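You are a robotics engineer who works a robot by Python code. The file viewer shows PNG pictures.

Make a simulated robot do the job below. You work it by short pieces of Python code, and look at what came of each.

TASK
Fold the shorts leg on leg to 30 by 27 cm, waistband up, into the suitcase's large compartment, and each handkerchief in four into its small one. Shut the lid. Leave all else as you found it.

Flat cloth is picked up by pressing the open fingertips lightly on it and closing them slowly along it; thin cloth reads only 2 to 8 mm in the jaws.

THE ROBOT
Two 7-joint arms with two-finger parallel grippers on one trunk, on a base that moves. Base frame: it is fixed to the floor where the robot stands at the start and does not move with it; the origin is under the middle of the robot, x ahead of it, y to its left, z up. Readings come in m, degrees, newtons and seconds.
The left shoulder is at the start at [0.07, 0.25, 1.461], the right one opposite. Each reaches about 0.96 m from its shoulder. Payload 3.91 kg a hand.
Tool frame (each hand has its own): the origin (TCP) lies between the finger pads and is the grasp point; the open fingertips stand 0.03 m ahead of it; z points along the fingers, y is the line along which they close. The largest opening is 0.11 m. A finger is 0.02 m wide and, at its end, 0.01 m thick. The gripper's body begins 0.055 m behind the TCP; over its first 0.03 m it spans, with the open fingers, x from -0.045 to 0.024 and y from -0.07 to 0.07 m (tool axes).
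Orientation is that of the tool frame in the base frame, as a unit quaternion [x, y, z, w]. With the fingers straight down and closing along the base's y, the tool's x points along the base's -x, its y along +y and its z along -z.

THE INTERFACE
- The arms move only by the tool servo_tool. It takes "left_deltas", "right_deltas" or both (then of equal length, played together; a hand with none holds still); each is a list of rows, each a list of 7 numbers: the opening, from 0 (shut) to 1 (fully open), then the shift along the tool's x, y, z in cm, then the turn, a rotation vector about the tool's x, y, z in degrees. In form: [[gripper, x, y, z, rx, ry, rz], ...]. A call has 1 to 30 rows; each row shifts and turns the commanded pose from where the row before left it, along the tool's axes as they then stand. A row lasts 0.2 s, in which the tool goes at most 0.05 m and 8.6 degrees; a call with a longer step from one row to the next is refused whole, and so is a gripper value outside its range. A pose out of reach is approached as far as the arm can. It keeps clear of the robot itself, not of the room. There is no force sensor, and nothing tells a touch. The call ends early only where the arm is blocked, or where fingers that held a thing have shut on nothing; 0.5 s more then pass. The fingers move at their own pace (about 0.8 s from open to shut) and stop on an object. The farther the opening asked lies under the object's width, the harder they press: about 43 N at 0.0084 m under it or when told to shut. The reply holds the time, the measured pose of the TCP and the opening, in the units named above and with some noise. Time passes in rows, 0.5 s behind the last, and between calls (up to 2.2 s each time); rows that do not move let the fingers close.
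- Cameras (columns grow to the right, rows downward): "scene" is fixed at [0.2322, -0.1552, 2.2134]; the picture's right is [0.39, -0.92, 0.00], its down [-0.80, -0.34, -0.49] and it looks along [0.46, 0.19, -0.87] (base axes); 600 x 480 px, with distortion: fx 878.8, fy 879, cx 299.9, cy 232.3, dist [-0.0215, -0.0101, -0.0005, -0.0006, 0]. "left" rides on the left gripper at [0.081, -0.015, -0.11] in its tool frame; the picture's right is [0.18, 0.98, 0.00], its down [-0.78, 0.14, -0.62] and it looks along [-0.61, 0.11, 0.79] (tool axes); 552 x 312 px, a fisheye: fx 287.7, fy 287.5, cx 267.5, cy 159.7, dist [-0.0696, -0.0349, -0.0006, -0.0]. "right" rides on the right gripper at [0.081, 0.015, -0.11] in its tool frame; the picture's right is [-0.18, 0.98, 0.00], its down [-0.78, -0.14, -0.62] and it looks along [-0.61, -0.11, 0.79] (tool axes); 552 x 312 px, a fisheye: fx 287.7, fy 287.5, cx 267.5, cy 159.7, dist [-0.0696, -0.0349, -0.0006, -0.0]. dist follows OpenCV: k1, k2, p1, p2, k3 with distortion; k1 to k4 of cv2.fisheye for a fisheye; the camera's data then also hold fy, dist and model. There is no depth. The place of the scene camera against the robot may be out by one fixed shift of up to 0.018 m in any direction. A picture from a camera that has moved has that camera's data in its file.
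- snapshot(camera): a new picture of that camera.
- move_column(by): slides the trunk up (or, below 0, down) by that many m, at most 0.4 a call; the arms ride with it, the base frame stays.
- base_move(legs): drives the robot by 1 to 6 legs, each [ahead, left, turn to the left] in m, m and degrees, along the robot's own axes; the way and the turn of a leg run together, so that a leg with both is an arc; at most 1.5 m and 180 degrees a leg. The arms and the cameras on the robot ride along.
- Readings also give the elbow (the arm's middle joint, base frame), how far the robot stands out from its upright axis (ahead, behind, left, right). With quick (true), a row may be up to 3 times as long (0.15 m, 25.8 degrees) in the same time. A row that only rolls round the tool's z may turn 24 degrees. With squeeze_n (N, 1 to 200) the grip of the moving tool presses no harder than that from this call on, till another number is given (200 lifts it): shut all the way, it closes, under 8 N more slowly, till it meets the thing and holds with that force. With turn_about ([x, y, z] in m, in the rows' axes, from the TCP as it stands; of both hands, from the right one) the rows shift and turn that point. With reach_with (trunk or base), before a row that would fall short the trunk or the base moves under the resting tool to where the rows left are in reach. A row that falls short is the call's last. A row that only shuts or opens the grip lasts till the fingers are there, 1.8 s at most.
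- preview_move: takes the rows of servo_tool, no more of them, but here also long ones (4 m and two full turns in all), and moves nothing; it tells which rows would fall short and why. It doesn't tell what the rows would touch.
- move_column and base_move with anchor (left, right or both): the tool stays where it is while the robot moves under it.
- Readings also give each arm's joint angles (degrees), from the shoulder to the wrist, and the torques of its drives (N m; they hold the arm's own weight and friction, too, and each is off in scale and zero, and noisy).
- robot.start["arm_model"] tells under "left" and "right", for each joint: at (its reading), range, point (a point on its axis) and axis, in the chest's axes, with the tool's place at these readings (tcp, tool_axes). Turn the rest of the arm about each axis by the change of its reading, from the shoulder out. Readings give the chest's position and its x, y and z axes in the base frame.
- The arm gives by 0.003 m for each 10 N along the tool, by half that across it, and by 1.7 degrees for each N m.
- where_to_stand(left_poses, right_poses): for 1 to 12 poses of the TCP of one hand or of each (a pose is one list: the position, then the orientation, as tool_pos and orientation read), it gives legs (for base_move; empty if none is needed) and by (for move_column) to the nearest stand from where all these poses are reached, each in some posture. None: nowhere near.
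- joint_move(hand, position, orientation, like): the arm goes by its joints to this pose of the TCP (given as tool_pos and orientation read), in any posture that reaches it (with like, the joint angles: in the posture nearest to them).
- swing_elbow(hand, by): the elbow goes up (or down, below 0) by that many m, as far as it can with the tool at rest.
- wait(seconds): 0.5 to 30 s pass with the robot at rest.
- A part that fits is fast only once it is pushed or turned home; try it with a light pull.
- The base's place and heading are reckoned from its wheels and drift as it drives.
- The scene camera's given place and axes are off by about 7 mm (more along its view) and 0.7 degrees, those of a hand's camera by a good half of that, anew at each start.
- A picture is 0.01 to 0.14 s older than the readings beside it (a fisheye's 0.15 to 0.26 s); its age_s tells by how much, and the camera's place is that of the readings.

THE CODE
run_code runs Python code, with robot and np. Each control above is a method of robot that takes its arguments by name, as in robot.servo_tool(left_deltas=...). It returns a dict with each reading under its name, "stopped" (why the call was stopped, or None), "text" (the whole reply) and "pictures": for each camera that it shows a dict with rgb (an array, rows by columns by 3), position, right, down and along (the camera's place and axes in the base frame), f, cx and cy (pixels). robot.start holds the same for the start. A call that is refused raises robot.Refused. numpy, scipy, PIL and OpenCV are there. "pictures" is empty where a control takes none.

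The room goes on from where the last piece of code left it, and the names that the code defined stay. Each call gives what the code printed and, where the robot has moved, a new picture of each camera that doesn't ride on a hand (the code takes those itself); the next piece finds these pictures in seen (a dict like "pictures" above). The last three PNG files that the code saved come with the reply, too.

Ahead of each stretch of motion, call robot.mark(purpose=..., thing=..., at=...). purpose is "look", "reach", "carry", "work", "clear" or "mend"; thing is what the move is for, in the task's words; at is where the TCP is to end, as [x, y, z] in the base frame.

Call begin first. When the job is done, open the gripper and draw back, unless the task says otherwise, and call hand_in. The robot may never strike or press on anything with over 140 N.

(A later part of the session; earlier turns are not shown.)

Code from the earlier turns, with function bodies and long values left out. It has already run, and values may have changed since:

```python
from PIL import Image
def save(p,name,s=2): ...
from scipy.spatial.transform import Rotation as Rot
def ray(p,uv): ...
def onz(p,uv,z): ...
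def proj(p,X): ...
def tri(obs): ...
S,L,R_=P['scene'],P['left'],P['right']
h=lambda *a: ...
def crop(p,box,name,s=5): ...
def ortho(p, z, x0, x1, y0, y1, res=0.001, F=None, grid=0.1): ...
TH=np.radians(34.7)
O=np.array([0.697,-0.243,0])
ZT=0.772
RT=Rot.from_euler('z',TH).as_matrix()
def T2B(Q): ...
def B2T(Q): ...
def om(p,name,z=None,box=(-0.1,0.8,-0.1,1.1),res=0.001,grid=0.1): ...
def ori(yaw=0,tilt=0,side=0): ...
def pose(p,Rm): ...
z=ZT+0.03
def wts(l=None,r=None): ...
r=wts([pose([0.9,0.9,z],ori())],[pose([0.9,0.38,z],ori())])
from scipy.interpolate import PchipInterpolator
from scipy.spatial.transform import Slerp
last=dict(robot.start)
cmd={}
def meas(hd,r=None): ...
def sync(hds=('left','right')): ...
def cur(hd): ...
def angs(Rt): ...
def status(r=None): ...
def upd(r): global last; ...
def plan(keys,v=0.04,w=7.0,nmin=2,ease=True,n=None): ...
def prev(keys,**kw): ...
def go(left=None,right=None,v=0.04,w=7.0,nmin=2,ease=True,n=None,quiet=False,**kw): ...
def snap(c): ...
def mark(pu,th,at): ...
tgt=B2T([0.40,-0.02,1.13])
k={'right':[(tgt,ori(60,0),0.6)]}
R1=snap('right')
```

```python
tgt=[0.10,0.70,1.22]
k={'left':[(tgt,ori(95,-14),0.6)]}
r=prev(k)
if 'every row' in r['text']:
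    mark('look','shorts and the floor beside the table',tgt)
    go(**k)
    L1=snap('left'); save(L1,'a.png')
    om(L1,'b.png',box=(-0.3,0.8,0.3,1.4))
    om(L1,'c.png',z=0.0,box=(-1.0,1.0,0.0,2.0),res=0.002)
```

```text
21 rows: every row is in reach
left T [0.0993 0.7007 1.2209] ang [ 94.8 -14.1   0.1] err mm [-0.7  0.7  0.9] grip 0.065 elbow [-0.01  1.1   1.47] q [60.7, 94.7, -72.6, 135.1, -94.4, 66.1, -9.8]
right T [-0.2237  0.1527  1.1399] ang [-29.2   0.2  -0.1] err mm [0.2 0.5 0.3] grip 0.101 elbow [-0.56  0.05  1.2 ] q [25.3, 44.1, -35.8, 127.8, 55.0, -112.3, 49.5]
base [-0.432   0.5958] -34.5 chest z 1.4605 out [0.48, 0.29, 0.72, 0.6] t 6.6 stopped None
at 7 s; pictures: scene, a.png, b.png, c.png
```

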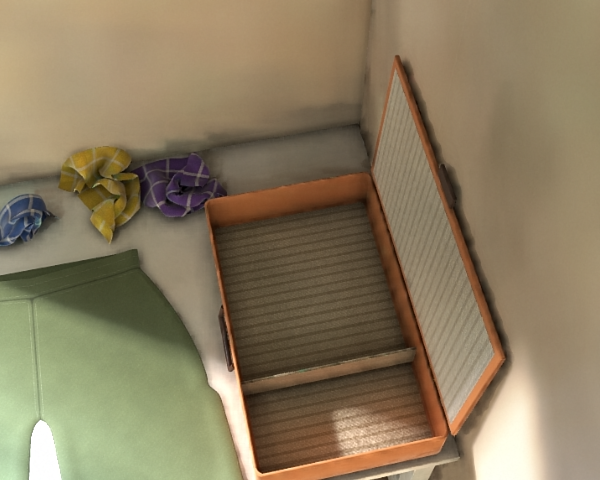

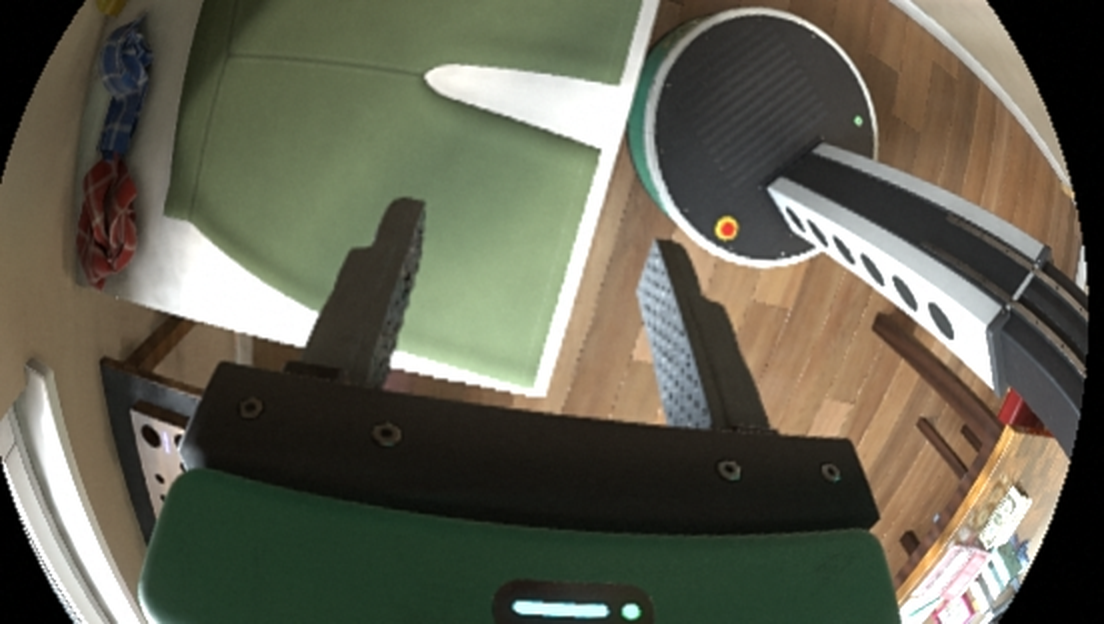

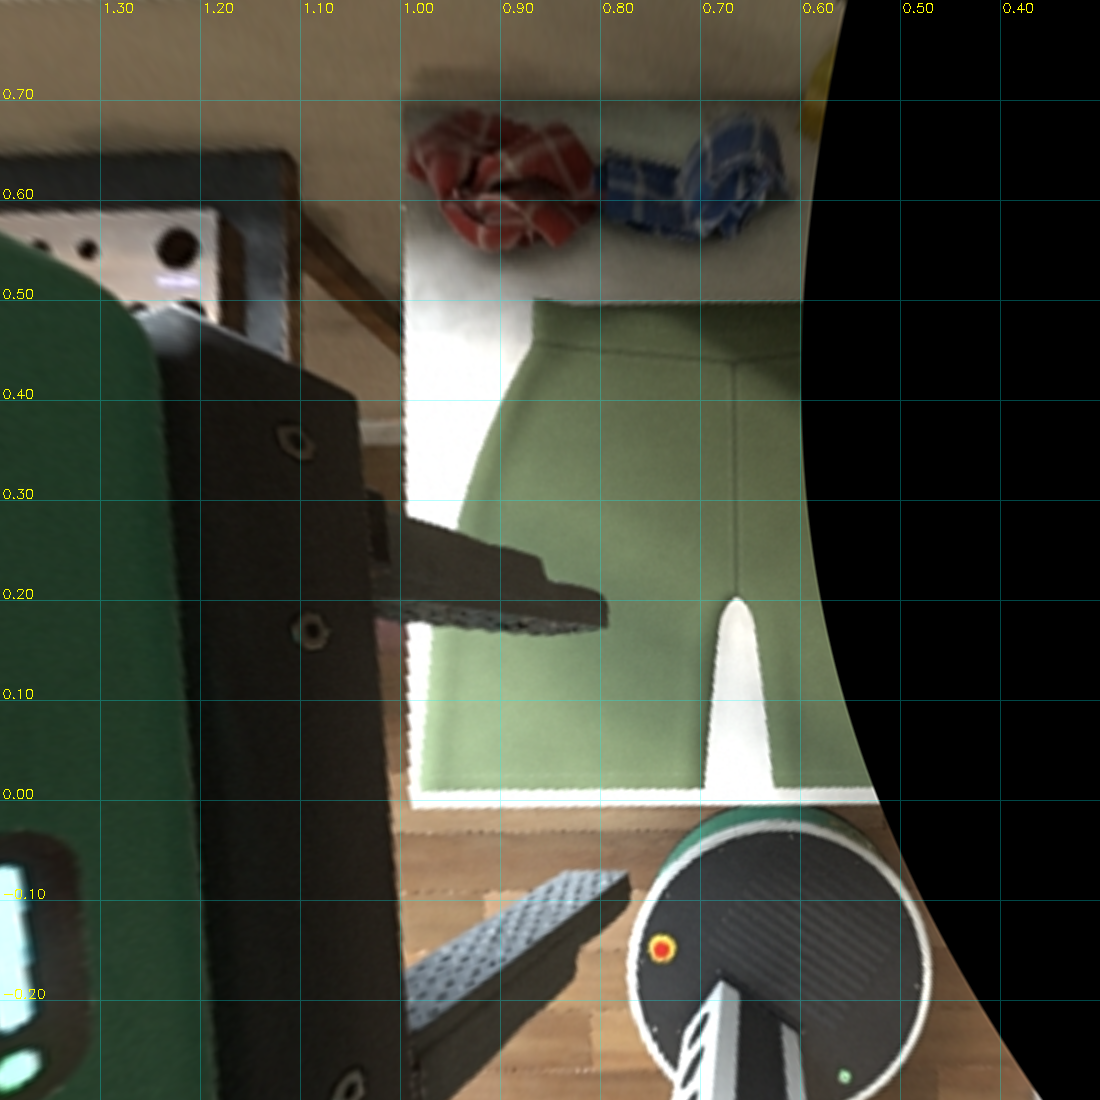

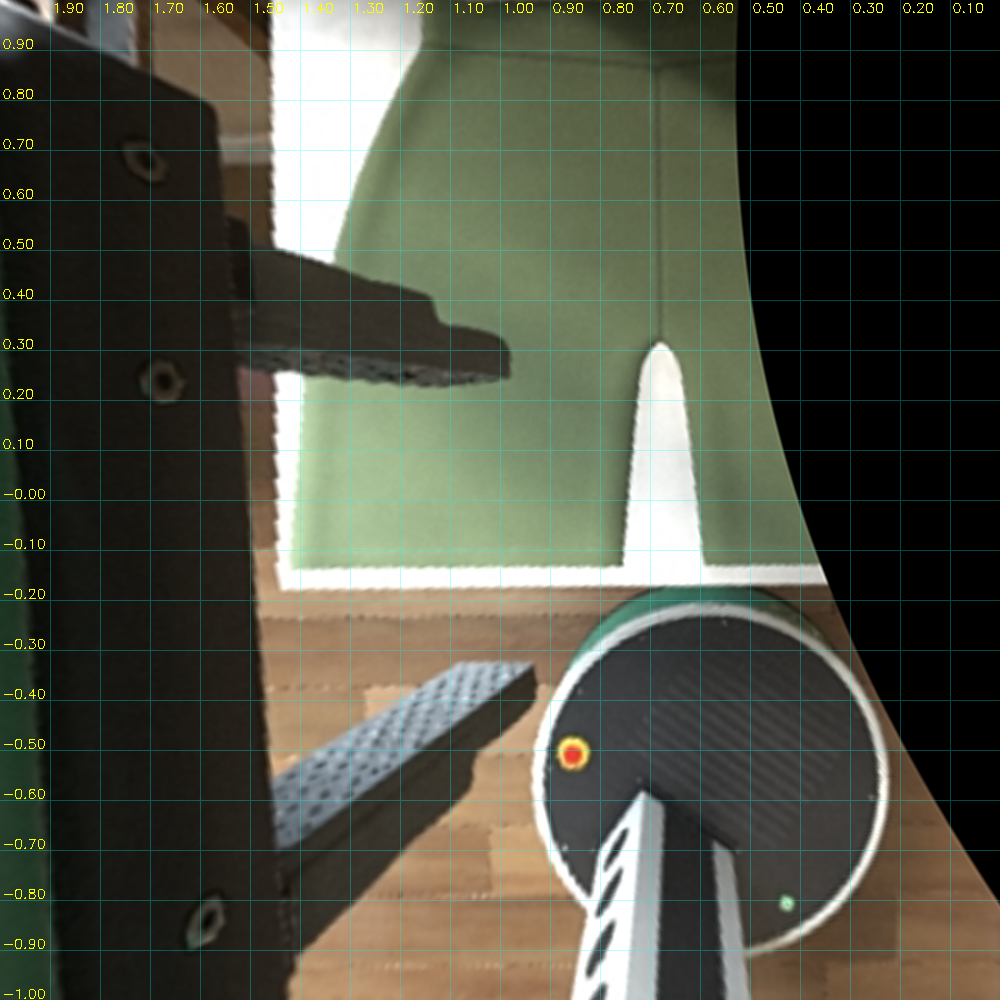

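```python
S0=seen['scene']
AM=robot.start['arm_model']
def fk(hd,q):
    m=AM[hd]; Rm=np.eye(3); t=np.zeros(3); pts=[];axs=[]
    for i in range(7):
        a=np.array(m['axis'][i]); a=a/np.linalg.norm(a); p=np.array(m['point'][i])
        pts.append(Rm@p+t); axs.append(Rm@a)
        Ri=Rot.from_rotvec(a*np.radians(q[i]-m['at'][i])).as_matrix()
        t=t+Rm@(p-Ri@p); Rm=Rm@Ri
    Ta=Rot.from_matrix(np.array(m['tool_axes']).T).as_matrix()
    return Rm@np.array(m['tcp'])+t,Rm@Ta,np.array(pts),np.array(axs)
def ik(hd,q,p,Rm,it=30,k0=0.0,qref=None):
    q=np.array(q,float); rg=np.array(AM[hd]['range'])
    for _ in range(it):
        pp,RR,pts,axs=fk(hd,q)
        e=np.r_[p-pp,0.3*Rot.from_matrix(Rm@RR.T).as_rotvec()]
        if np.linalg.norm(e)<1e-4: break
        J=np.vstack([np.cross(axs,pp-pts).T,0.3*axs.T])
        for _2 in range(3):
            dq=np.degrees(J.T@np.linalg.solve(J@J.T+1e-4*np.eye(6),e))
            bad=((q+dq>rg[:,1]-1)&(dq>0))|((q+dq<rg[:,0]+1)&(dq<0))
            if not bad.any(): break
            J[:,bad]=0
        s=max(1,np.abs(dq).max()/10); q=np.clip(q+dq/s,rg[:,0],rg[:,1])
    return q,np.linalg.norm(e)
def chest(base,zc):
    return np.array([base[0],base[1],zc]),Rot.from_euler('z',base[2],degrees=True).as_matrix()
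def simpath(hd,q,A,B,n=12,out=True):
    """A,B=(p,R,base,zc) table frame"""
    sl=Slerp([0,1],Rot.from_matrix([A[1],B[1]])); res=[]
    for s in np.linspace(0,1,n+1)[1:]:
        c,Rc=chest(np.array(A[2])*(1-s)+np.array(B[2])*s,A[3]*(1-s)+B[3]*s)
        p=np.array(A[0])*(1-s)+np.array(B[0])*s
        q,e=ik(hd,q,Rc.T@(p-c),Rc.T@sl(s).as_matrix())
        pts=fk(hd,q)[2]; res.append((e,Rc@pts[3]+c,Rc@pts[5]+c))
    if out: print(hd,'q',q.round(0),'maxerr %.3f'%max(r[0] for r in res),'elbow',res[-1][1].round(2),'wrist',res[-1][2].round(2),'min elbow v %.2f z %.2f'%(min(r[1][1] for r in res),min(r[1][2] for r in res)))
    return q
b0=[-0.432,0.596,-34.6]
simpath('left',AM['left']['at'],([0.235,0.416,1.25],ori(-34.8),b0,1.46),([0.1,0.7,1.22],ori(95,-14),b0,1.46));print(last['left_joint angles'])
simpath('right',AM['right']['at'],([-0.2305,0.1388,1.142],ori(-34.6),b0,1.46),([-0.2239,0.1523,1.14],ori(-29.2),b0,1.46));print(last['right_joint angles'])
print('right front leg foot',B2T(onz(R_,h(590,97),0)), B2T(onz(R1,h(572,103),0)))
print('other table foot',B2T(onz(L1,h(880,322),0)),B2T(onz(L1,h(925,425),0)),'rear wall',B2T(onz(L1,[h(900,10),h(1060,185)],0)))
print('its top',B2T(onz(L1,[h(1005,430),h(900,590)],0.74)))
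print('wall right',B2T(onz(R_,[h(450,15),h(560,105)],0.0)))
print('side table',B2T(onz(L1,[h(103,360),h(140,540)],0.74)))
om(S0,'a.png',box=(0.45,0.75,0.25,0.75),res=0.0004,grid=0.05,z=0.79)
```

```text
left q [ 63.  93. -75. 134. -95.  67.  -9.] maxerr 0.000 elbow [-0.01  1.1   1.47] wrist [0.1  0.75 1.4 ] min elbow v 0.81 z 1.40
[60.7, 94.7, -72.6, 135.1, -94.4, 66.1, -9.8]
right q [  23.   41.  -32.  127.   53. -115.   47.] maxerr 0.000 elbow [-0.55  0.06  1.19] wrist [-0.22  0.15  1.33] min elbow v 0.06 z 1.19
[25.3, 44.1, -35.8, 127.8, 55.0, -112.3, 49.5]
right front leg foot [[0.0476 0.0382 0.    ]] [[0.0445 0.0353 0.    ]]
other table foot [[-1.159   0.9698  0.    ]] [[-1.6896  1.2966  0.    ]] rear wall [[-0.8911 -0.0127  0.    ]
 [-2.2618 -0.0035  0.    ]]
its top [[-1.0632  0.9214  0.74  ]
 [-1.0696  1.4168  0.74  ]]
wall right [[-0.3116 -0.0359  0.    ]
 [ 0.0153 -0.0241  0.    ]]
side table [[0.6684 1.1364 0.74  ]
 [0.6885 1.5816 0.74  ]]
at 7 s; pictures: a.png
```

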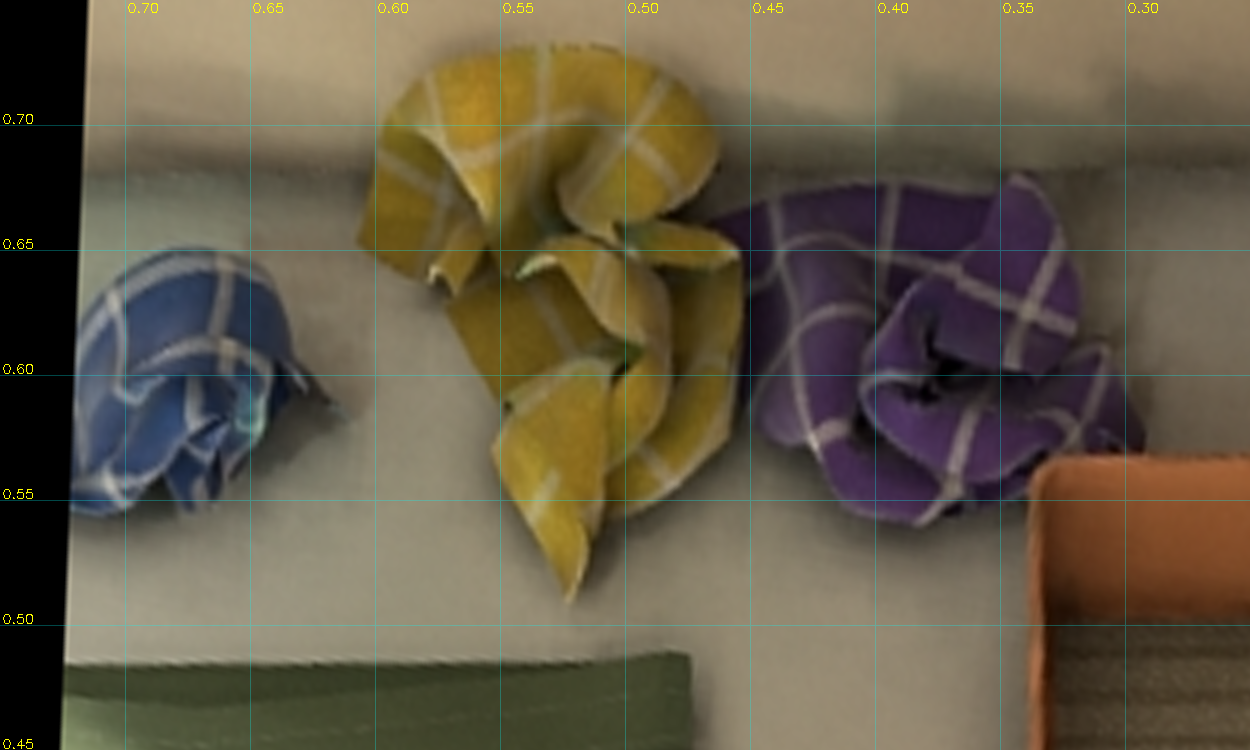

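```python
def basenow():
    x,y,hh=last['robot x, y, heading']; p=B2T([x,y,0]); return [p[0],p[1],hh-np.degrees(TH)]
def ride(p,Rm,b1,z1,b2,z2):
    c1,R1_=chest(b1,z1); c2,R2_=chest(b2,z2); M=R2_@R1_.T
    return M@(np.array(p)-c1)+c2,M@Rm
bA=[-0.33,0.92,-25]; bB=[-0.28,0.72,-25]; zc=1.28
z=ZT+0.03
for hd,g0,top,g1,yw in [('left',[0.47,0.83,z],[0.47,0.67,z+0.12],[0.47,0.53,z+0.02],0),('right',[0.04,0.94,z],[0.04,0.67,z+0.2],[0.04,0.42,z+0.02],0)]:
    p,Rm,_=cur(hd); p,Rm=ride(p,Rm,basenow(),1.46,bA,zc); print(hd,p)
    q=simpath(hd,last[hd+'_joint angles'],(p,Rm,bA,zc),(g0,ori(yw),bA,zc))
    mid=np.array(top)+[bA[0]-bB[0],bA[1]-bB[1],0]*np.array([0.5,0.5,0])
    q=simpath(hd,q,(g0,ori(yw),bA,zc),(mid,ori(yw),bA,zc))
    p,Rm=ride(mid,ori(yw),bA,zc,bB,zc)
    q=simpath(hd,q,(p,Rm,bB,zc),(g1,ori(yw),bB,zc))
print('static options')
for b,zc in [([-0.32,0.9,-30],1.2),([-0.25,0.75,-15],1.25),([-0.28,0.8,-22],1.22)]:
  print(b,zc)
  for hd,g0,top,g1,tl in [('left',[0.47,0.83,z],[0.47,0.67,z+0.12],[0.47,0.53,z+0.02],ori(0,20,-15)),('right',[0.04,0.94,z],[0.04,0.67,z+0.2],[0.04,0.42,z+0.02],ori(0))]:
    p,Rm,_=cur(hd); p,Rm=ride(p,Rm,basenow(),1.46,b,zc)
    q=simpath(hd,last[hd+'_joint angles'],(p,Rm,b,zc),(g0,ori(0),b,zc))
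    q=simpath(hd,q,(g0,ori(0),b,zc),(top,ori(0),b,zc))
    q=simpath(hd,q,(top,ori(0),b,zc),(g1,tl,b,zc))
```

```text
left [0.1776 1.1106 1.04  ]
left q [  66.   14.  -83.   29. -102.   70. -140.] maxerr 0.000 elbow [0.19 1.04 1.12] wrist [0.47 0.83 0.99] min elbow v 1.04 z 1.12
left q [  74.   18.  -83.   46. -102.   81. -126.] maxerr 0.000 elbow [0.22 1.05 1.18] wrist [0.45 0.77 1.11] min elbow v 1.04 z 1.13
left q [  67.    7.  -85.   31. -104.   72. -130.] maxerr 0.000 elbow [0.23 0.79 1.13] wrist [0.47 0.53 1.01] min elbow v 0.79 z 1.13
right [-0.0515  0.5169  0.9596]
right q [  28.   -7.  -76.   89.   26. -102.   55.] maxerr 0.000 elbow [-0.18  0.65  0.93] wrist [0.04 0.94 0.99] min elbow v 0.38 z 0.93
right q [  54.   15.  -71.  121.   62. -113.   69.] maxerr 0.000 elbow [-0.12  0.45  1.06] wrist [0.02 0.77 1.19] min elbow v 0.45 z 0.93
right q [ 42.  38. -77. 113.  49. -87.  47.] maxerr 0.000 elbow [-0.22  0.16  1.04] wrist [0.04 0.42 1.01] min elbow v 0.16 z 1.04
static options
[-0.32, 0.9, -30] 1.2
left q [  68.   35.  -81.   58. -103.   77. -126.] maxerr 0.000 elbow [0.24 1.11 1.08] wrist [0.47 0.83 0.99] min elbow v 1.11 z 1.08
left q [  80.   14.  -80.   38. -102.   87. -126.] maxerr 0.000 elbow [0.23 0.96 1.14] wrist [0.47 0.67 1.11] min elbow v 0.96 z 1.08
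left q [  73.  -10.  -81.    6. -110.   51. -128.] maxerr 0.001 elbow [0.14 0.82 1.09] wrist [0.4  0.58 0.99] min elbow v 0.82 z 1.09
right q [  38.  -13.  -82.   93.   38. -107.   64.] maxerr 0.000 elbow [-0.13  0.62  0.9 ] wrist [0.04 0.94 0.99] min elbow v 0.35 z 0.89
right q [  66.   19.  -67.  118.   76. -113.   62.] maxerr 0.000 elbow [-0.14  0.38  1.05] wrist [0.04 0.67 1.19] min elbow v 0.38 z 0.90
right q [ 53.  44. -69. 101.  64. -89.  22.] maxerr 0.000 elbow [-0.31  0.3   1.03] wrist [0.04 0.42 1.01] min elbow v 0.30 z 1.03
[-0.25, 0.75, -15] 1.25
left q [  64.   33.  -85.   68. -106.   73. -129.] maxerr 0.000 elbow [0.23 1.09 1.1 ] wrist [0.47 0.83 0.99] min elbow v 1.09 z 1.10
left q [  74.   18.  -83.   62. -104.   85. -121.] maxerr 0.000 elbow [0.26 0.98 1.15] wrist [0.47 0.67 1.11] min elbow v 0.98 z 1.11
left q [  66.    4.  -87.   52. -124.   55. -107.] maxerr 0.000 elbow [0.23 0.89 1.09] wrist [0.41 0.58 0.99] min elbow v 0.89 z 1.09
right q [  27.  -18.  -86.   85.   27. -104.   78.] maxerr 0.000 elbow [-0.05  0.59  0.92] wrist [0.04 0.94 0.99] min elbow v 0.21 z 0.91
right q [  59.   14.  -76.  133.   70. -113.   95.] maxerr 0.000 elbow [0.05 0.33 1.05] wrist [0.04 0.67 1.19] min elbow v 0.33 z 0.91
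right q [ 45.  58. -83. 126.  53. -79.  55.] maxerr 0.000 elbow [-0.18  0.13  1.09] wrist [0.04 0.42 1.01] min elbow v 0.13 z 1.05
[-0.28, 0.8, -22] 1.22
left q [  66.   37.  -83.   67. -105.   76. -127.] maxerr 0.000 elbow [0.24 1.1  1.09] wrist [0.47 0.83 0.99] min elbow v 1.10 z 1.09
left q [  77.   20.  -81.   58. -103.   87. -121.] maxerr 0.000 elbow [0.26 0.98 1.14] wrist [0.47 0.67 1.11] min elbow v 0.98 z 1.09
left q [  69.    7.  -85.   48. -121.   57. -108.] maxerr 0.000 elbow [0.23 0.89 1.08] wrist [0.41 0.58 0.99] min elbow v 0.89 z 1.08
right q [  33.  -18.  -86.   89.   34. -106.   74.] maxerr 0.000 elbow [-0.07  0.6   0.91] wrist [0.04 0.94 0.99] min elbow v 0.25 z 0.90
right q [  63.   15.  -72.  128.   74. -114.   83.] maxerr 0.000 elbow [-0.02  0.33  1.05] wrist [0.04 0.67 1.19] min elbow v 0.33 z 0.91
right q [ 49.  53. -75. 118.  60. -85.  42.] maxerr 0.000 elbow [-0.24  0.19  1.05] wrist [0.04 0.42 1.01] min elbow v 0.19 z 1.04
at 7 s; pictures: none, as the robot has not moved
```

```python
def leg(to):
    b=basenow(); d=np.array(to[:2])-np.array(b[:2]); th=np.radians(to[2]-b[2])
    a=np.radians(b[2])+th/2; s=(th/2)/np.sin(th/2) if abs(th)>1e-4 else 1
    return [float(s*(d[0]*np.cos(a)+d[1]*np.sin(a))),float(s*(-d[0]*np.sin(a)+d[1]*np.cos(a))),float(np.degrees(th))]
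def drive(*tos,**kw):
    r=upd(robot.base_move(legs=[leg(tos[0])],**kw)); sync(); status(); return r
def column(zc,**kw):
    r=upd(robot.move_column(by=float(zc-last['chest position'][2]),**kw)); sync(); return r
mark('reach','shorts',[0.04,0.94,0.83])
print(leg([-0.27,0.77,-20]))
r=drive([-0.27,0.77,-20])
if not r['stopped']:
    r=column(1.25); status()
    L2=snap('left'); R2=snap('right'); save(L2,'a.png'); save(R2,'b.png')
    om(R2,'c.png',box=(-0.1,0.6,0.0,0.9),res=0.0008)
```

```text
[0.06448825265052954, 0.22965194444367293, 14.500000000000002]
left T [0.2204 1.0067 1.22  ] ang [109.5 -14.1   0.2] err mm [0. 0. 0.] grip 0.065 elbow [0.01 1.36 1.47] q [60.7, 94.7, -72.6, 135.1, -94.4, 66.1, -9.8]
right T [0.046  0.3946 1.1402] ang [-14.6  -0.    0. ] err mm [0. 0. 0.] grip 0.101 elbow [-0.25  0.21  1.2 ] q [25.3, 44.0, -35.7, 127.7, 55.3, -112.3, 49.4]
base [-0.2679  0.7691] -20.0 chest z 1.4606 out [0.48, 0.29, 0.73, 0.6] t 8.9 stopped None
left T [0.219  1.0052 1.0112] ang [109.5 -14.1   0.2] err mm [0. 0. 0.] grip 0.065 elbow [0.01 1.36 1.26] q [59.5, 94.8, -71.2, 135.1, -94.1, 66.1, -9.9]
right T [0.0447 0.3934 0.9305] ang [-14.6   0.    0.1] err mm [0. 0. 0.] grip 0.101 elbow [-0.25  0.21  0.99] q [25.5, 44.1, -35.7, 127.7, 55.5, -112.4, 49.6]
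base [-0.268   0.7689] -20.0 chest z 1.2493 out [0.48, 0.29, 0.72, 0.6] t 12.0 stopped None
at 12 s; pictures: scene, a.png, b.png, c.png
```

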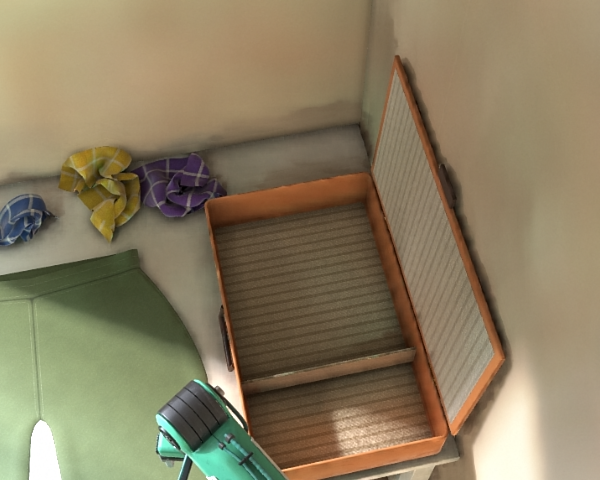

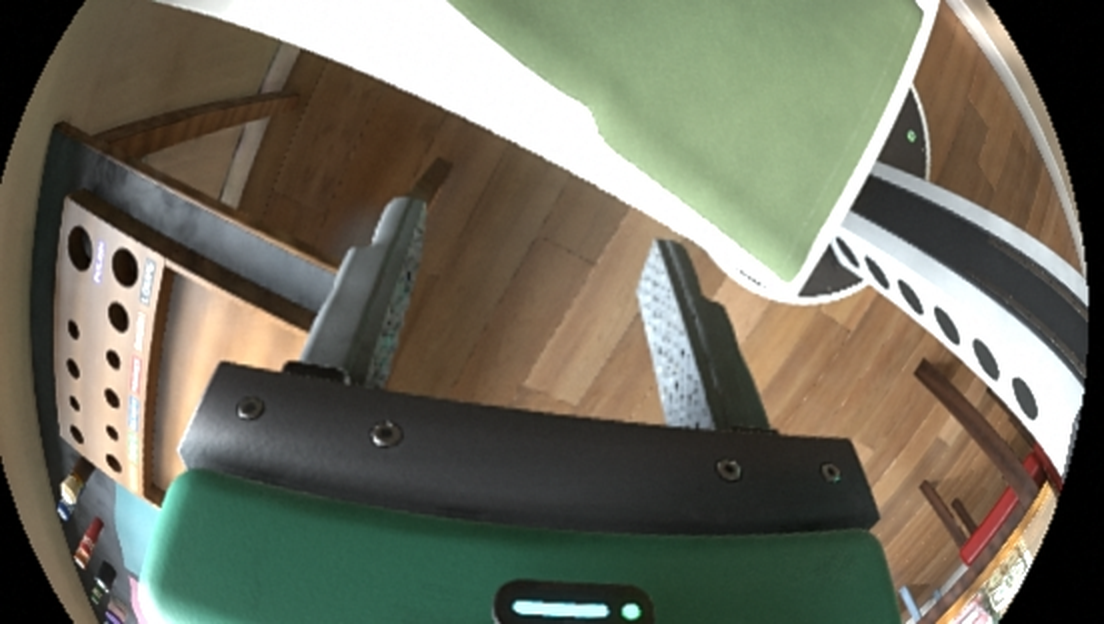

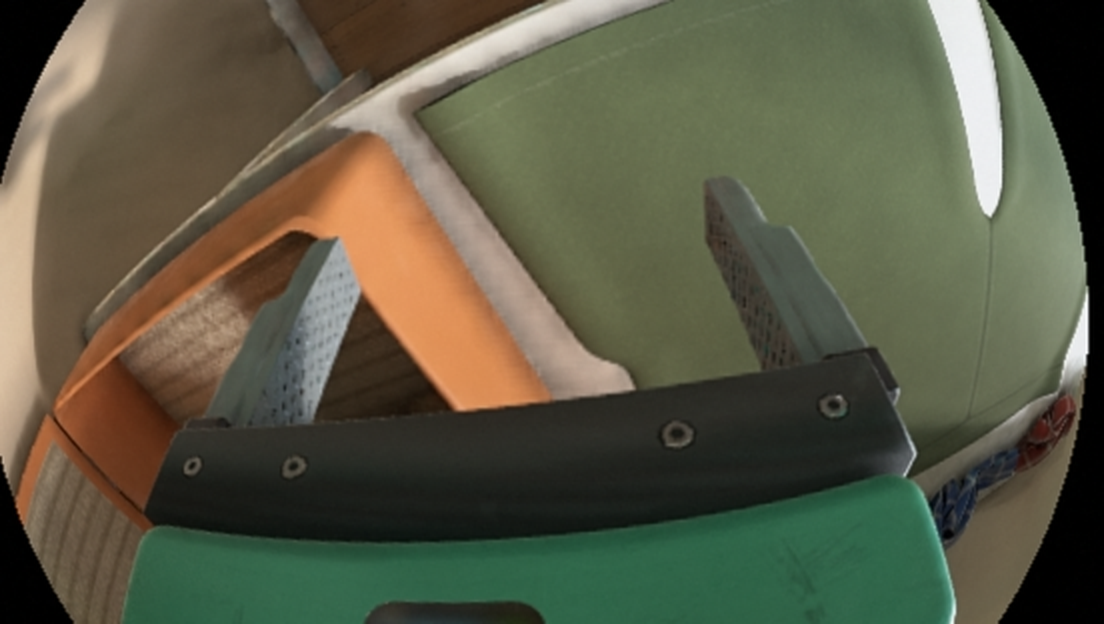

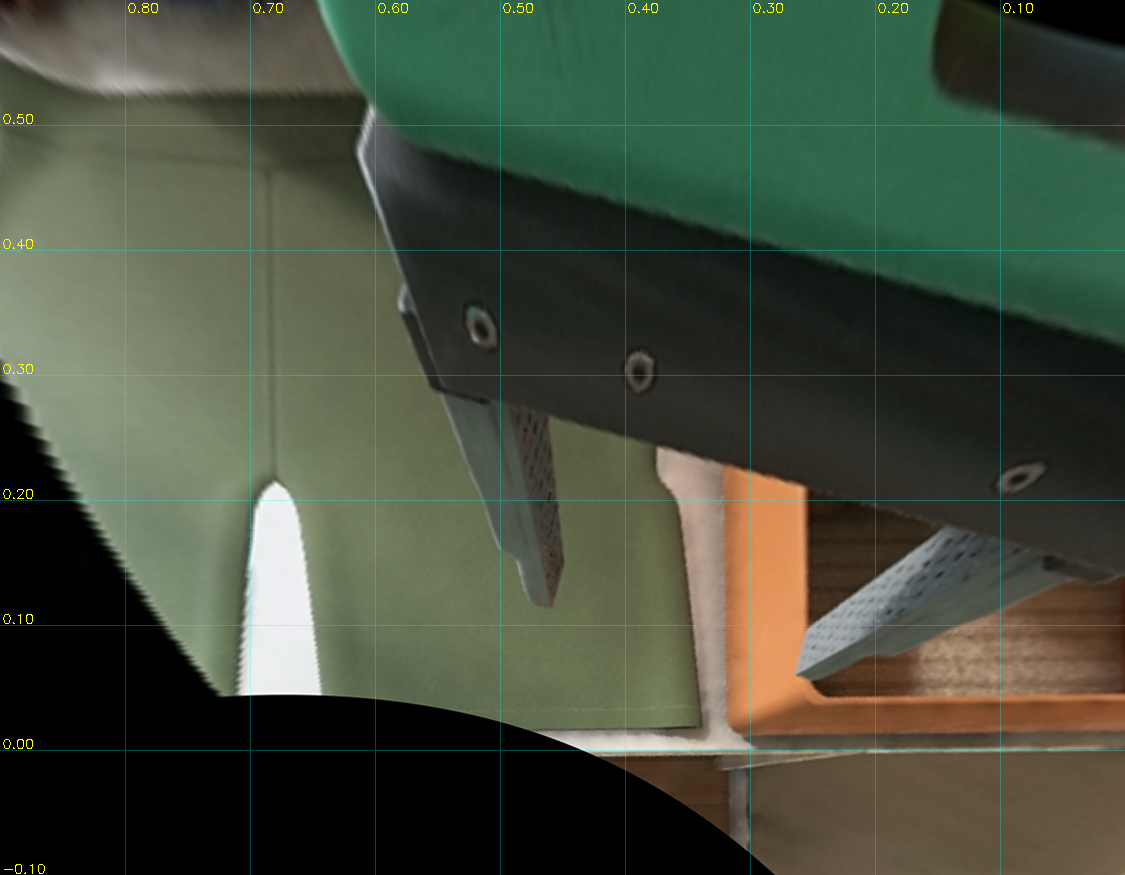

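```python
k={'left':[([0.36,0.91,0.97],ori(50,-5),0.5),([0.465,0.835,0.87],ori(0),0.45)],
   'right':[([0.04,0.70,0.91],ori(-5),0.6),([0.04,0.93,0.86],ori(0),0.45)]}
r=prev(k)
if 'every row' in r['text']:
    mark('reach','shorts',[0.465,0.835,0.81])
    go(**k)
    L3=snap('left'); R3=snap('right'); save(L3,'a.png'); save(R3,'b.png')
    a=ortho(L3,0.78,0.3,0.7,0.6,1.05,0.0008,T2B,0.05); b=ortho(R3,0.78,-0.1,0.3,0.6,1.05,0.0008,T2B,0.05)
    Image.fromarray(np.vstack([a,b])).save('c.png')
```

```text
18 rows: right hand would fall short: row 17, 18 (row 17: the arm would meet the robot's body; short by 0.007 m and 0.0 degrees; no clear posture reaches the last pose from here; it does with the base 0.0 m ahead and 0.1 to the left; it does with the tool turned by [3.0, 15.0, 0.0] degrees about the base axes; with reach_with the robot looks for a place from which the rows are in reach)
at 12 s; pictures: scene
```

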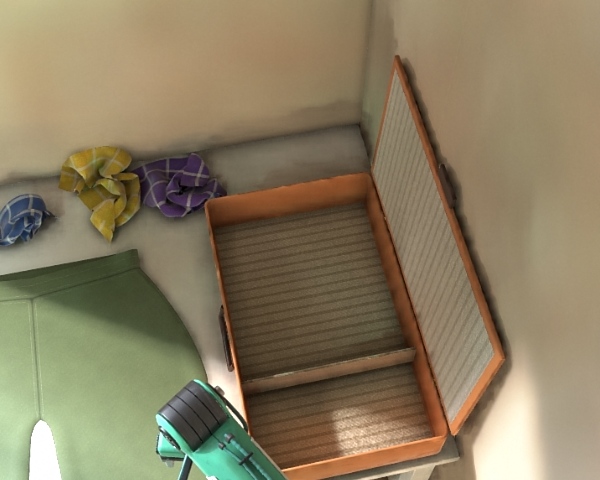

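```python
for u,v,o in [(0.05,0.945,(0,-10)),(0.04,0.945,(0,-15)),(0.05,0.945,(0,-15)),(0.06,0.945,(0,-8)),(0.06,0.945,(0,0)),(0.07,0.945,(0,0)),(0.05,0.945,(15,0)),(0.05,0.945,(-15,0)),(0.05,0.945,(0,0,10))]:
    k={'left':[([0.36,0.91,0.97],ori(50,-5),0.5),([0.465,0.835,0.87],ori(0),0.45),([0.465,0.835,0.81],ori(0),0.45)],
       'right':[([u,0.70,0.91],ori(-5),0.6),([u,v,0.86],ori(*o),0.45),([u,v,0.81],ori(*o),0.45)]}
    print(u,v,o); r=prev(k)
```

```text
0.05 0.945 (0, -10)
19 rows: right hand would fall short: row 15, 16 (row 15: the arm would meet the robot's body; short by 0.009 m and 0.0 degrees; no clear posture reaches the last pose from here; it does with the base 0.071 m ahead and 0.071 to the left; it does with the tool turned by [12.0, 8.0, -3.0] degrees about the base axes; with reach_with the robot looks for a place from which the rows are in reach)
0.04 0.945 (0, -15)
19 rows: right hand would fall short: row 15, 16 (row 15: the arm would meet the robot's body; short by 0.011 m and 1.0 degrees; no clear posture reaches the last pose from here; it does with the base 0.071 m ahead and 0.071 to the left; it does with the tool turned by [12.0, 8.0, -4.0] degrees about the base axes; with reach_with the robot looks for a place from which the rows are in reach)
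0.05 0.945 (0, -15)
19 rows: right hand would fall short: row 15, 16 (row 15: the arm would meet the robot's body; short by 0.011 m and 1.0 degrees; no clear posture reaches the last pose from here; it does with the base 0.071 m ahead and 0.071 to the left; it does with the tool turned by [12.0, 8.0, -4.0] degrees about the base axes; with reach_with the robot looks for a place from which the rows are in reach)
0.06 0.945 (0, -8)
19 rows: right hand would fall short: row 15, 16 (row 15: the arm would meet the robot's body; short by 0.011 m and 0.0 degrees; no clear posture reaches the last pose from here; it does with the base 0.071 m ahead and 0.071 to the left; it does with the tool turned by [12.0, 8.0, -2.0] degrees about the base axes; with reach_with the robot looks for a place from which the rows are in reach)
0.06 0.945 (0, 0)
19 rows: right hand would fall short: row 15, 16, 18, 19 (row 15: the arm would meet the robot's body; short by 0.007 m and 0.0 degrees; no clear posture reaches the last pose from here; it does with the base 0.071 m ahead and 0.071 to the left; it does with the tool turned by [3.0, 15.0, 0.0] degrees about the base axes; with reach_with the robot looks for a place from which the rows are in reach)
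0.07 0.945 (0, 0)
19 rows: right hand would fall short: row 15, 16 (row 15: the arm would meet the robot's body; short by 0.009 m and 0.0 degrees; no clear posture reaches the last pose from here; it does with the base 0.071 m ahead and 0.071 to the left; it does with the tool turned by [3.0, 15.0, 0.0] degrees about the base axes; with reach_with the robot looks for a place from which the rows are in reach)
0.05 0.945 (15, 0)
19 rows: right hand would fall short: row 15, 16, 17 (row 15: the arm would meet the robot's body; short by 0.005 m and 0.0 degrees; no clear posture reaches the last pose from here; it does with the base 0.071 m ahead and 0.071 to the left; it does with the tool turned by [10.0, 11.0, 0.0] degrees about the base axes; with reach_with the robot looks for a place from which the rows are in reach)
0.05 0.945 (-15, 0)
19 rows: right hand would fall short: row 15, 16 (row 15: the arm would meet the robot's body; short by 0.009 m and 0.0 degrees; no clear posture reaches the last pose from here; it does with the base 0.071 m ahead and 0.071 to the left; it does with the tool turned by [6.0, 14.0, 0.0] degrees about the base axes; with reach_with the robot looks for a place from which the rows are in reach)
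0.05 0.945 (0, 0, 10)
19 rows: every row is in reach
at 12 s; pictures: scene
```

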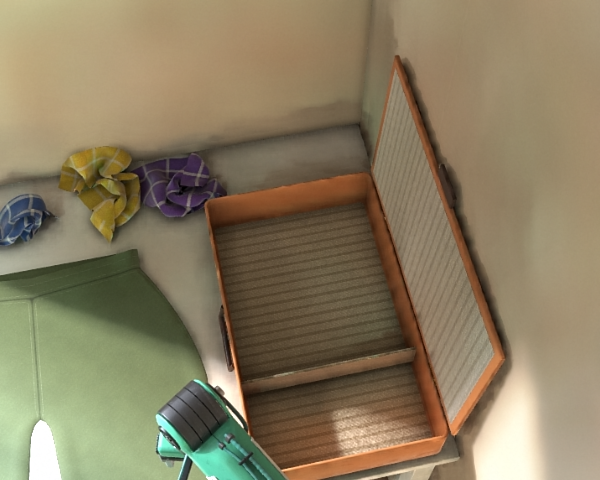

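```python
for u,v,o in [(0.04,0.94,(0,0,0)),(0.04,0.94,(0,0,3)),(0.04,0.94,(0,-8,0)),(0.04,0.94,(0,15,0)),(0.04,0.94,(0,25,0))]:
    k={'left':[([0.36,0.91,0.97],ori(50,-5),0.5),([0.465,0.835,0.87],ori(0),0.45),([0.465,0.835,0.805],ori(0),0.45)],
       'right':[([u,0.70,0.90],ori(-5),0.6),([u,0.91,0.85],ori(0,o[1],6),0.45),([u,v,0.805],ori(*o),0.45)]}
    print(u,v,o); r=prev(k)
```

```text
0.04 0.94 (0, 0, 0)
19 rows: right hand would fall short: row 18, 19 (row 18: the arm would meet the robot's body; short by 0.023 m and 2.0 degrees; no clear posture reaches the last pose from here; it does with the base 0.071 m ahead and 0.071 to the left; it does with the tool turned by [3.0, 15.0, 0.0] degrees about the base axes; with reach_with the robot looks for a place from which the rows are in reach)
0.04 0.94 (0, 0, 3)
19 rows: right hand would fall short: row 18 (row 18: the arm would meet the robot's body; short by 0.017 m and 1.0 degrees; no clear posture reaches the last pose from here; it does with the base 0.071 m ahead and 0.071 to the left; it does with the tool turned by [3.0, 15.0, 1.0] degrees about the base axes; with reach_with the robot looks for a place from which the rows are in reach)
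0.04 0.94 (0, -8, 0)
19 rows: right hand would fall short: row 18 (row 18: the arm would meet the robot's body; short by 0.028 m and 3.0 degrees; no clear posture reaches the last pose from here; it does with the base 0.071 m ahead and 0.071 to the left; it does with the tool turned by [3.0, 15.0, -1.0] degrees about the base axes; with reach_with the robot looks for a place from which the rows are in reach)
0.04 0.94 (0, 15, 0)
19 rows: right hand would fall short: row 18, 19 (row 18: the arm would meet the robot's body; short by 0.023 m and 2.0 degrees; no clear posture reaches the last pose from here; it does with the base 0.071 m ahead and 0.071 to the left; it does with the tool turned by [2.0, 15.0, 3.0] degrees about the base axes; with reach_with the robot looks for a place from which the rows are in reach)
0.04 0.94 (0, 25, 0)
19 rows: right hand would fall short: row 18, 19 (row 18: the arm would meet the robot's body; short by 0.028 m and 3.0 degrees; no clear posture reaches the last pose from here; it does with the base 0.071 m ahead and 0.071 to the left; it does with the tool turned by [2.0, 14.0, 4.0] degrees about the base axes; with reach_with the robot looks for a place from which the rows are in reach)
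at 12 s; pictures: scene
```

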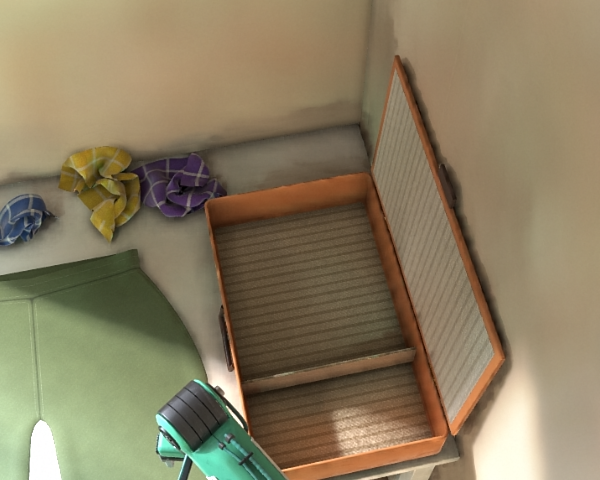

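```python
for u,v,o in [(0.04,0.94,(0,0,0)),(0.04,0.94,(0,-15,0)),(0.06,0.94,(0,0,0))]:
    k={'right':[([u,0.70,0.90],ori(-5),0.6),([u,0.93,0.85],ori(*o),0.45),([u,v,0.805],ori(*o),0.45)]}
    print(u,v,o); r=prev(k)
for u,v,o in [(0.045,0.94,(0,-15,0)),(0.05,0.94,(0,-20,0)),(0.06,0.94,(0,-10,0))]:
  for lz in (0.87,0.92):
    k={'left':[([0.36,0.91,0.97],ori(50,-5),0.5),([0.465,0.835,lz],ori(0),0.45),([0.465,0.835,0.805],ori(0),0.45)],
       'right':[([u,0.70,0.90],ori(-5),0.6),([u,0.915,0.84],ori(*o),0.45),([u,v,0.805],ori(*o),0.45)]}
    print(u,v,o,lz); r=prev(k)
```

```text
0.04 0.94 (0, 0, 0)
17 rows: right hand would fall short: row 15, 16, 17 (row 15: the arm would meet the robot's body; short by 0.022 m and 1.0 degrees; no clear posture reaches the last pose from here; it does with the base 0.071 m ahead and 0.071 to the left; it does with the tool turned by [3.0, 15.0, 0.0] degrees about the base axes; with reach_with the robot looks for a place from which the rows are in reach)
0.04 0.94 (0, -15, 0)
17 rows: right hand would fall short: row 15, 16, 17 (row 15: the arm would meet the robot's body; short by 0.019 m and 2.0 degrees; no clear posture reaches the last pose from here; it does with the base 0.071 m ahead and 0.071 to the left; it does with the tool turned by [2.0, 15.0, -3.0] degrees about the base axes; with reach_with the robot looks for a place from which the rows are in reach)
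0.06 0.94 (0, 0, 0)
17 rows: right hand would fall short: row 15, 16 (row 15: the arm would meet the robot's body; short by 0.021 m and 1.0 degrees; no clear posture reaches the last pose from here; it does with the base 0.071 m ahead and 0.071 to the left; it does with the tool turned by [3.0, 15.0, 0.0] degrees about the base axes; with reach_with the robot looks for a place from which the rows are in reach)
0.045 0.94 (0, -15, 0) 0.87
19 rows: right hand would fall short: row 17, 18, 19 (row 17: the arm would meet the robot's body; short by 0.02 m and 1.0 degrees; no clear posture reaches the last pose from here; it does with the base 0.071 m ahead and 0.071 to the left; it does with the tool turned by [2.0, 15.0, -3.0] degrees about the base axes; with reach_with the robot looks for a place from which the rows are in reach)
0.045 0.94 (0, -15, 0) 0.92
21 rows: right hand would fall short: row 17, 18, 19, 20 (row 17: the arm would meet the robot's body; short by 0.004 m and 0.0 degrees; no clear posture reaches the last pose from here; it does with the base 0.071 m ahead and 0.071 to the left; it does with the tool turned by [2.0, 15.0, -3.0] degrees about the base axes; with reach_with the robot looks for a place from which the rows are in reach)
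0.05 0.94 (0, -20, 0) 0.87
19 rows: right hand would fall short: row 17, 18, 19 (row 17: the arm would meet the robot's body; short by 0.023 m and 1.0 degrees; no clear posture reaches the last pose from here; it does with the base 0.071 m ahead and 0.071 to the left; it does with the tool turned by [12.0, 8.0, -5.0] degrees about the base axes; with reach_with the robot looks for a place from which the rows are in reach)
0.05 0.94 (0, -20, 0) 0.92
21 rows: right hand would fall short: row 17, 18, 19, 20 (row 17: the arm would meet the robot's body; short by 0.009 m and 1.0 degrees; no clear posture reaches the last pose from here; it does with the base 0.071 m ahead and 0.071 to the left; it does with the tool turned by [12.0, 8.0, -5.0] degrees about the base axes; with reach_with the robot looks for a place from which the rows are in reach)
0.06 0.94 (0, -10, 0) 0.87
19 rows: right hand would fall short: row 17, 18, 19 (row 17: the arm would meet the robot's body; short by 0.019 m and 0.0 degrees; no clear posture reaches the last pose from here; it does with the base 0.071 m ahead and 0.071 to the left; it does with the tool turned by [3.0, 15.0, -2.0] degrees about the base axes; with reach_with the robot looks for a place from which the rows are in reach)
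0.06 0.94 (0, -10, 0) 0.92
21 rows: right hand would fall short: row 17, 18, 19, 20 (row 17: the arm would meet the robot's body; short by 0.005 m and 0.0 degrees; no clear posture reaches the last pose from here; it does with the base 0.071 m ahead and 0.071 to the left; it does with the tool turned by [3.0, 15.0, -2.0] degrees about the base axes; with reach_with the robot looks for a place from which the rows are in reach)
at 12 s; pictures: scene
```

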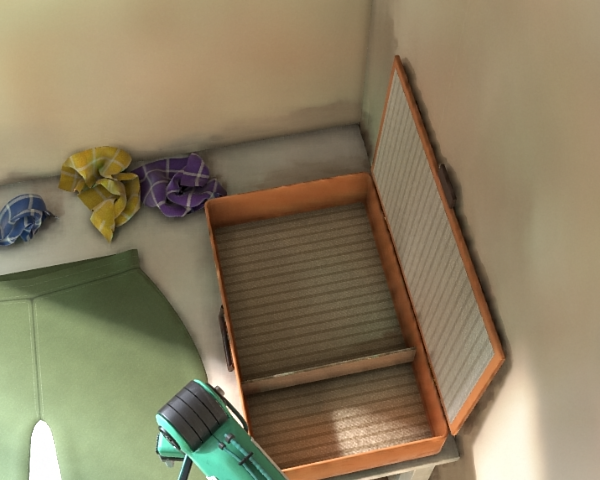

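```python
mark('reach','shorts',[0.04,0.94,0.81])
r=drive([-0.28,0.825,-20])
k={'left':[([0.36,0.93,0.97],ori(50,-5),0.5),([0.465,0.835,0.87],ori(0),0.45),([0.465,0.835,0.805],ori(0),0.45)],
   'right':[([0.04,0.72,0.90],ori(-5),0.6),([0.04,0.93,0.85],ori(0),0.45),([0.04,0.945,0.805],ori(0),0.45)]}
r=prev(k)
if 'every row' in r['text']:
    go(left=k['left'][:2],right=k['right'][:2])
    L3=snap('left'); R3=snap('right'); save(L3,'a.png'); save(R3,'b.png')
    a=ortho(L3,0.78,0.3,0.7,0.6,1.05,0.0008,T2B,0.05); b=ortho(R3,0.78,-0.1,0.3,0.6,1.05,0.0008,T2B,0.05)
    Image.fromarray(np.vstack([a,b])).save('c.png')
```

```text
left T [0.2074 1.0609 1.0105] ang [109.5 -14.1   0.2] err mm [0. 0. 0.] grip 0.065 elbow [-0.    1.42  1.26] q [59.4, 94.8, -71.2, 135.1, -94.2, 66.1, -9.9]
right T [0.0335 0.4489 0.9291] ang [-14.6  -0.1   0.1] err mm [0. 0. 0.] grip 0.101 elbow [-0.26  0.26  0.99] q [25.4, 44.1, -35.8, 127.6, 55.4, -112.3, 49.5]
base [-0.2829  0.8241] -20.2 chest z 1.2492 out [0.48, 0.29, 0.72, 0.6] t 13.6 stopped None
19 rows: every row is in reach
left T [0.4654 0.8355 0.8709] ang [-0.   0.  -0.4] err mm [0.4 0.5 0.9] grip 0.049 elbow [0.24 1.13 1.13] q [68.2, 34.8, -80.5, 70.6, -105.9, 80.7, -124.4]
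right T [0.0394 0.9306 0.8501] ang [-0.1  0.1 -0. ] err mm [-0.6  0.6  0.1] grip 0.049 elbow [0.02 0.56 1.01] q [52.1, -12.4, -96.8, 97.5, 53.2, -96.6, 90.0]
base [-0.2828  0.824 ] -20.2 chest z 1.2493 out [0.75, 0.29, 0.54, 0.32] t 18.2 stopped None
at 18 s; pictures: scene, a.png, b.png, c.png
```

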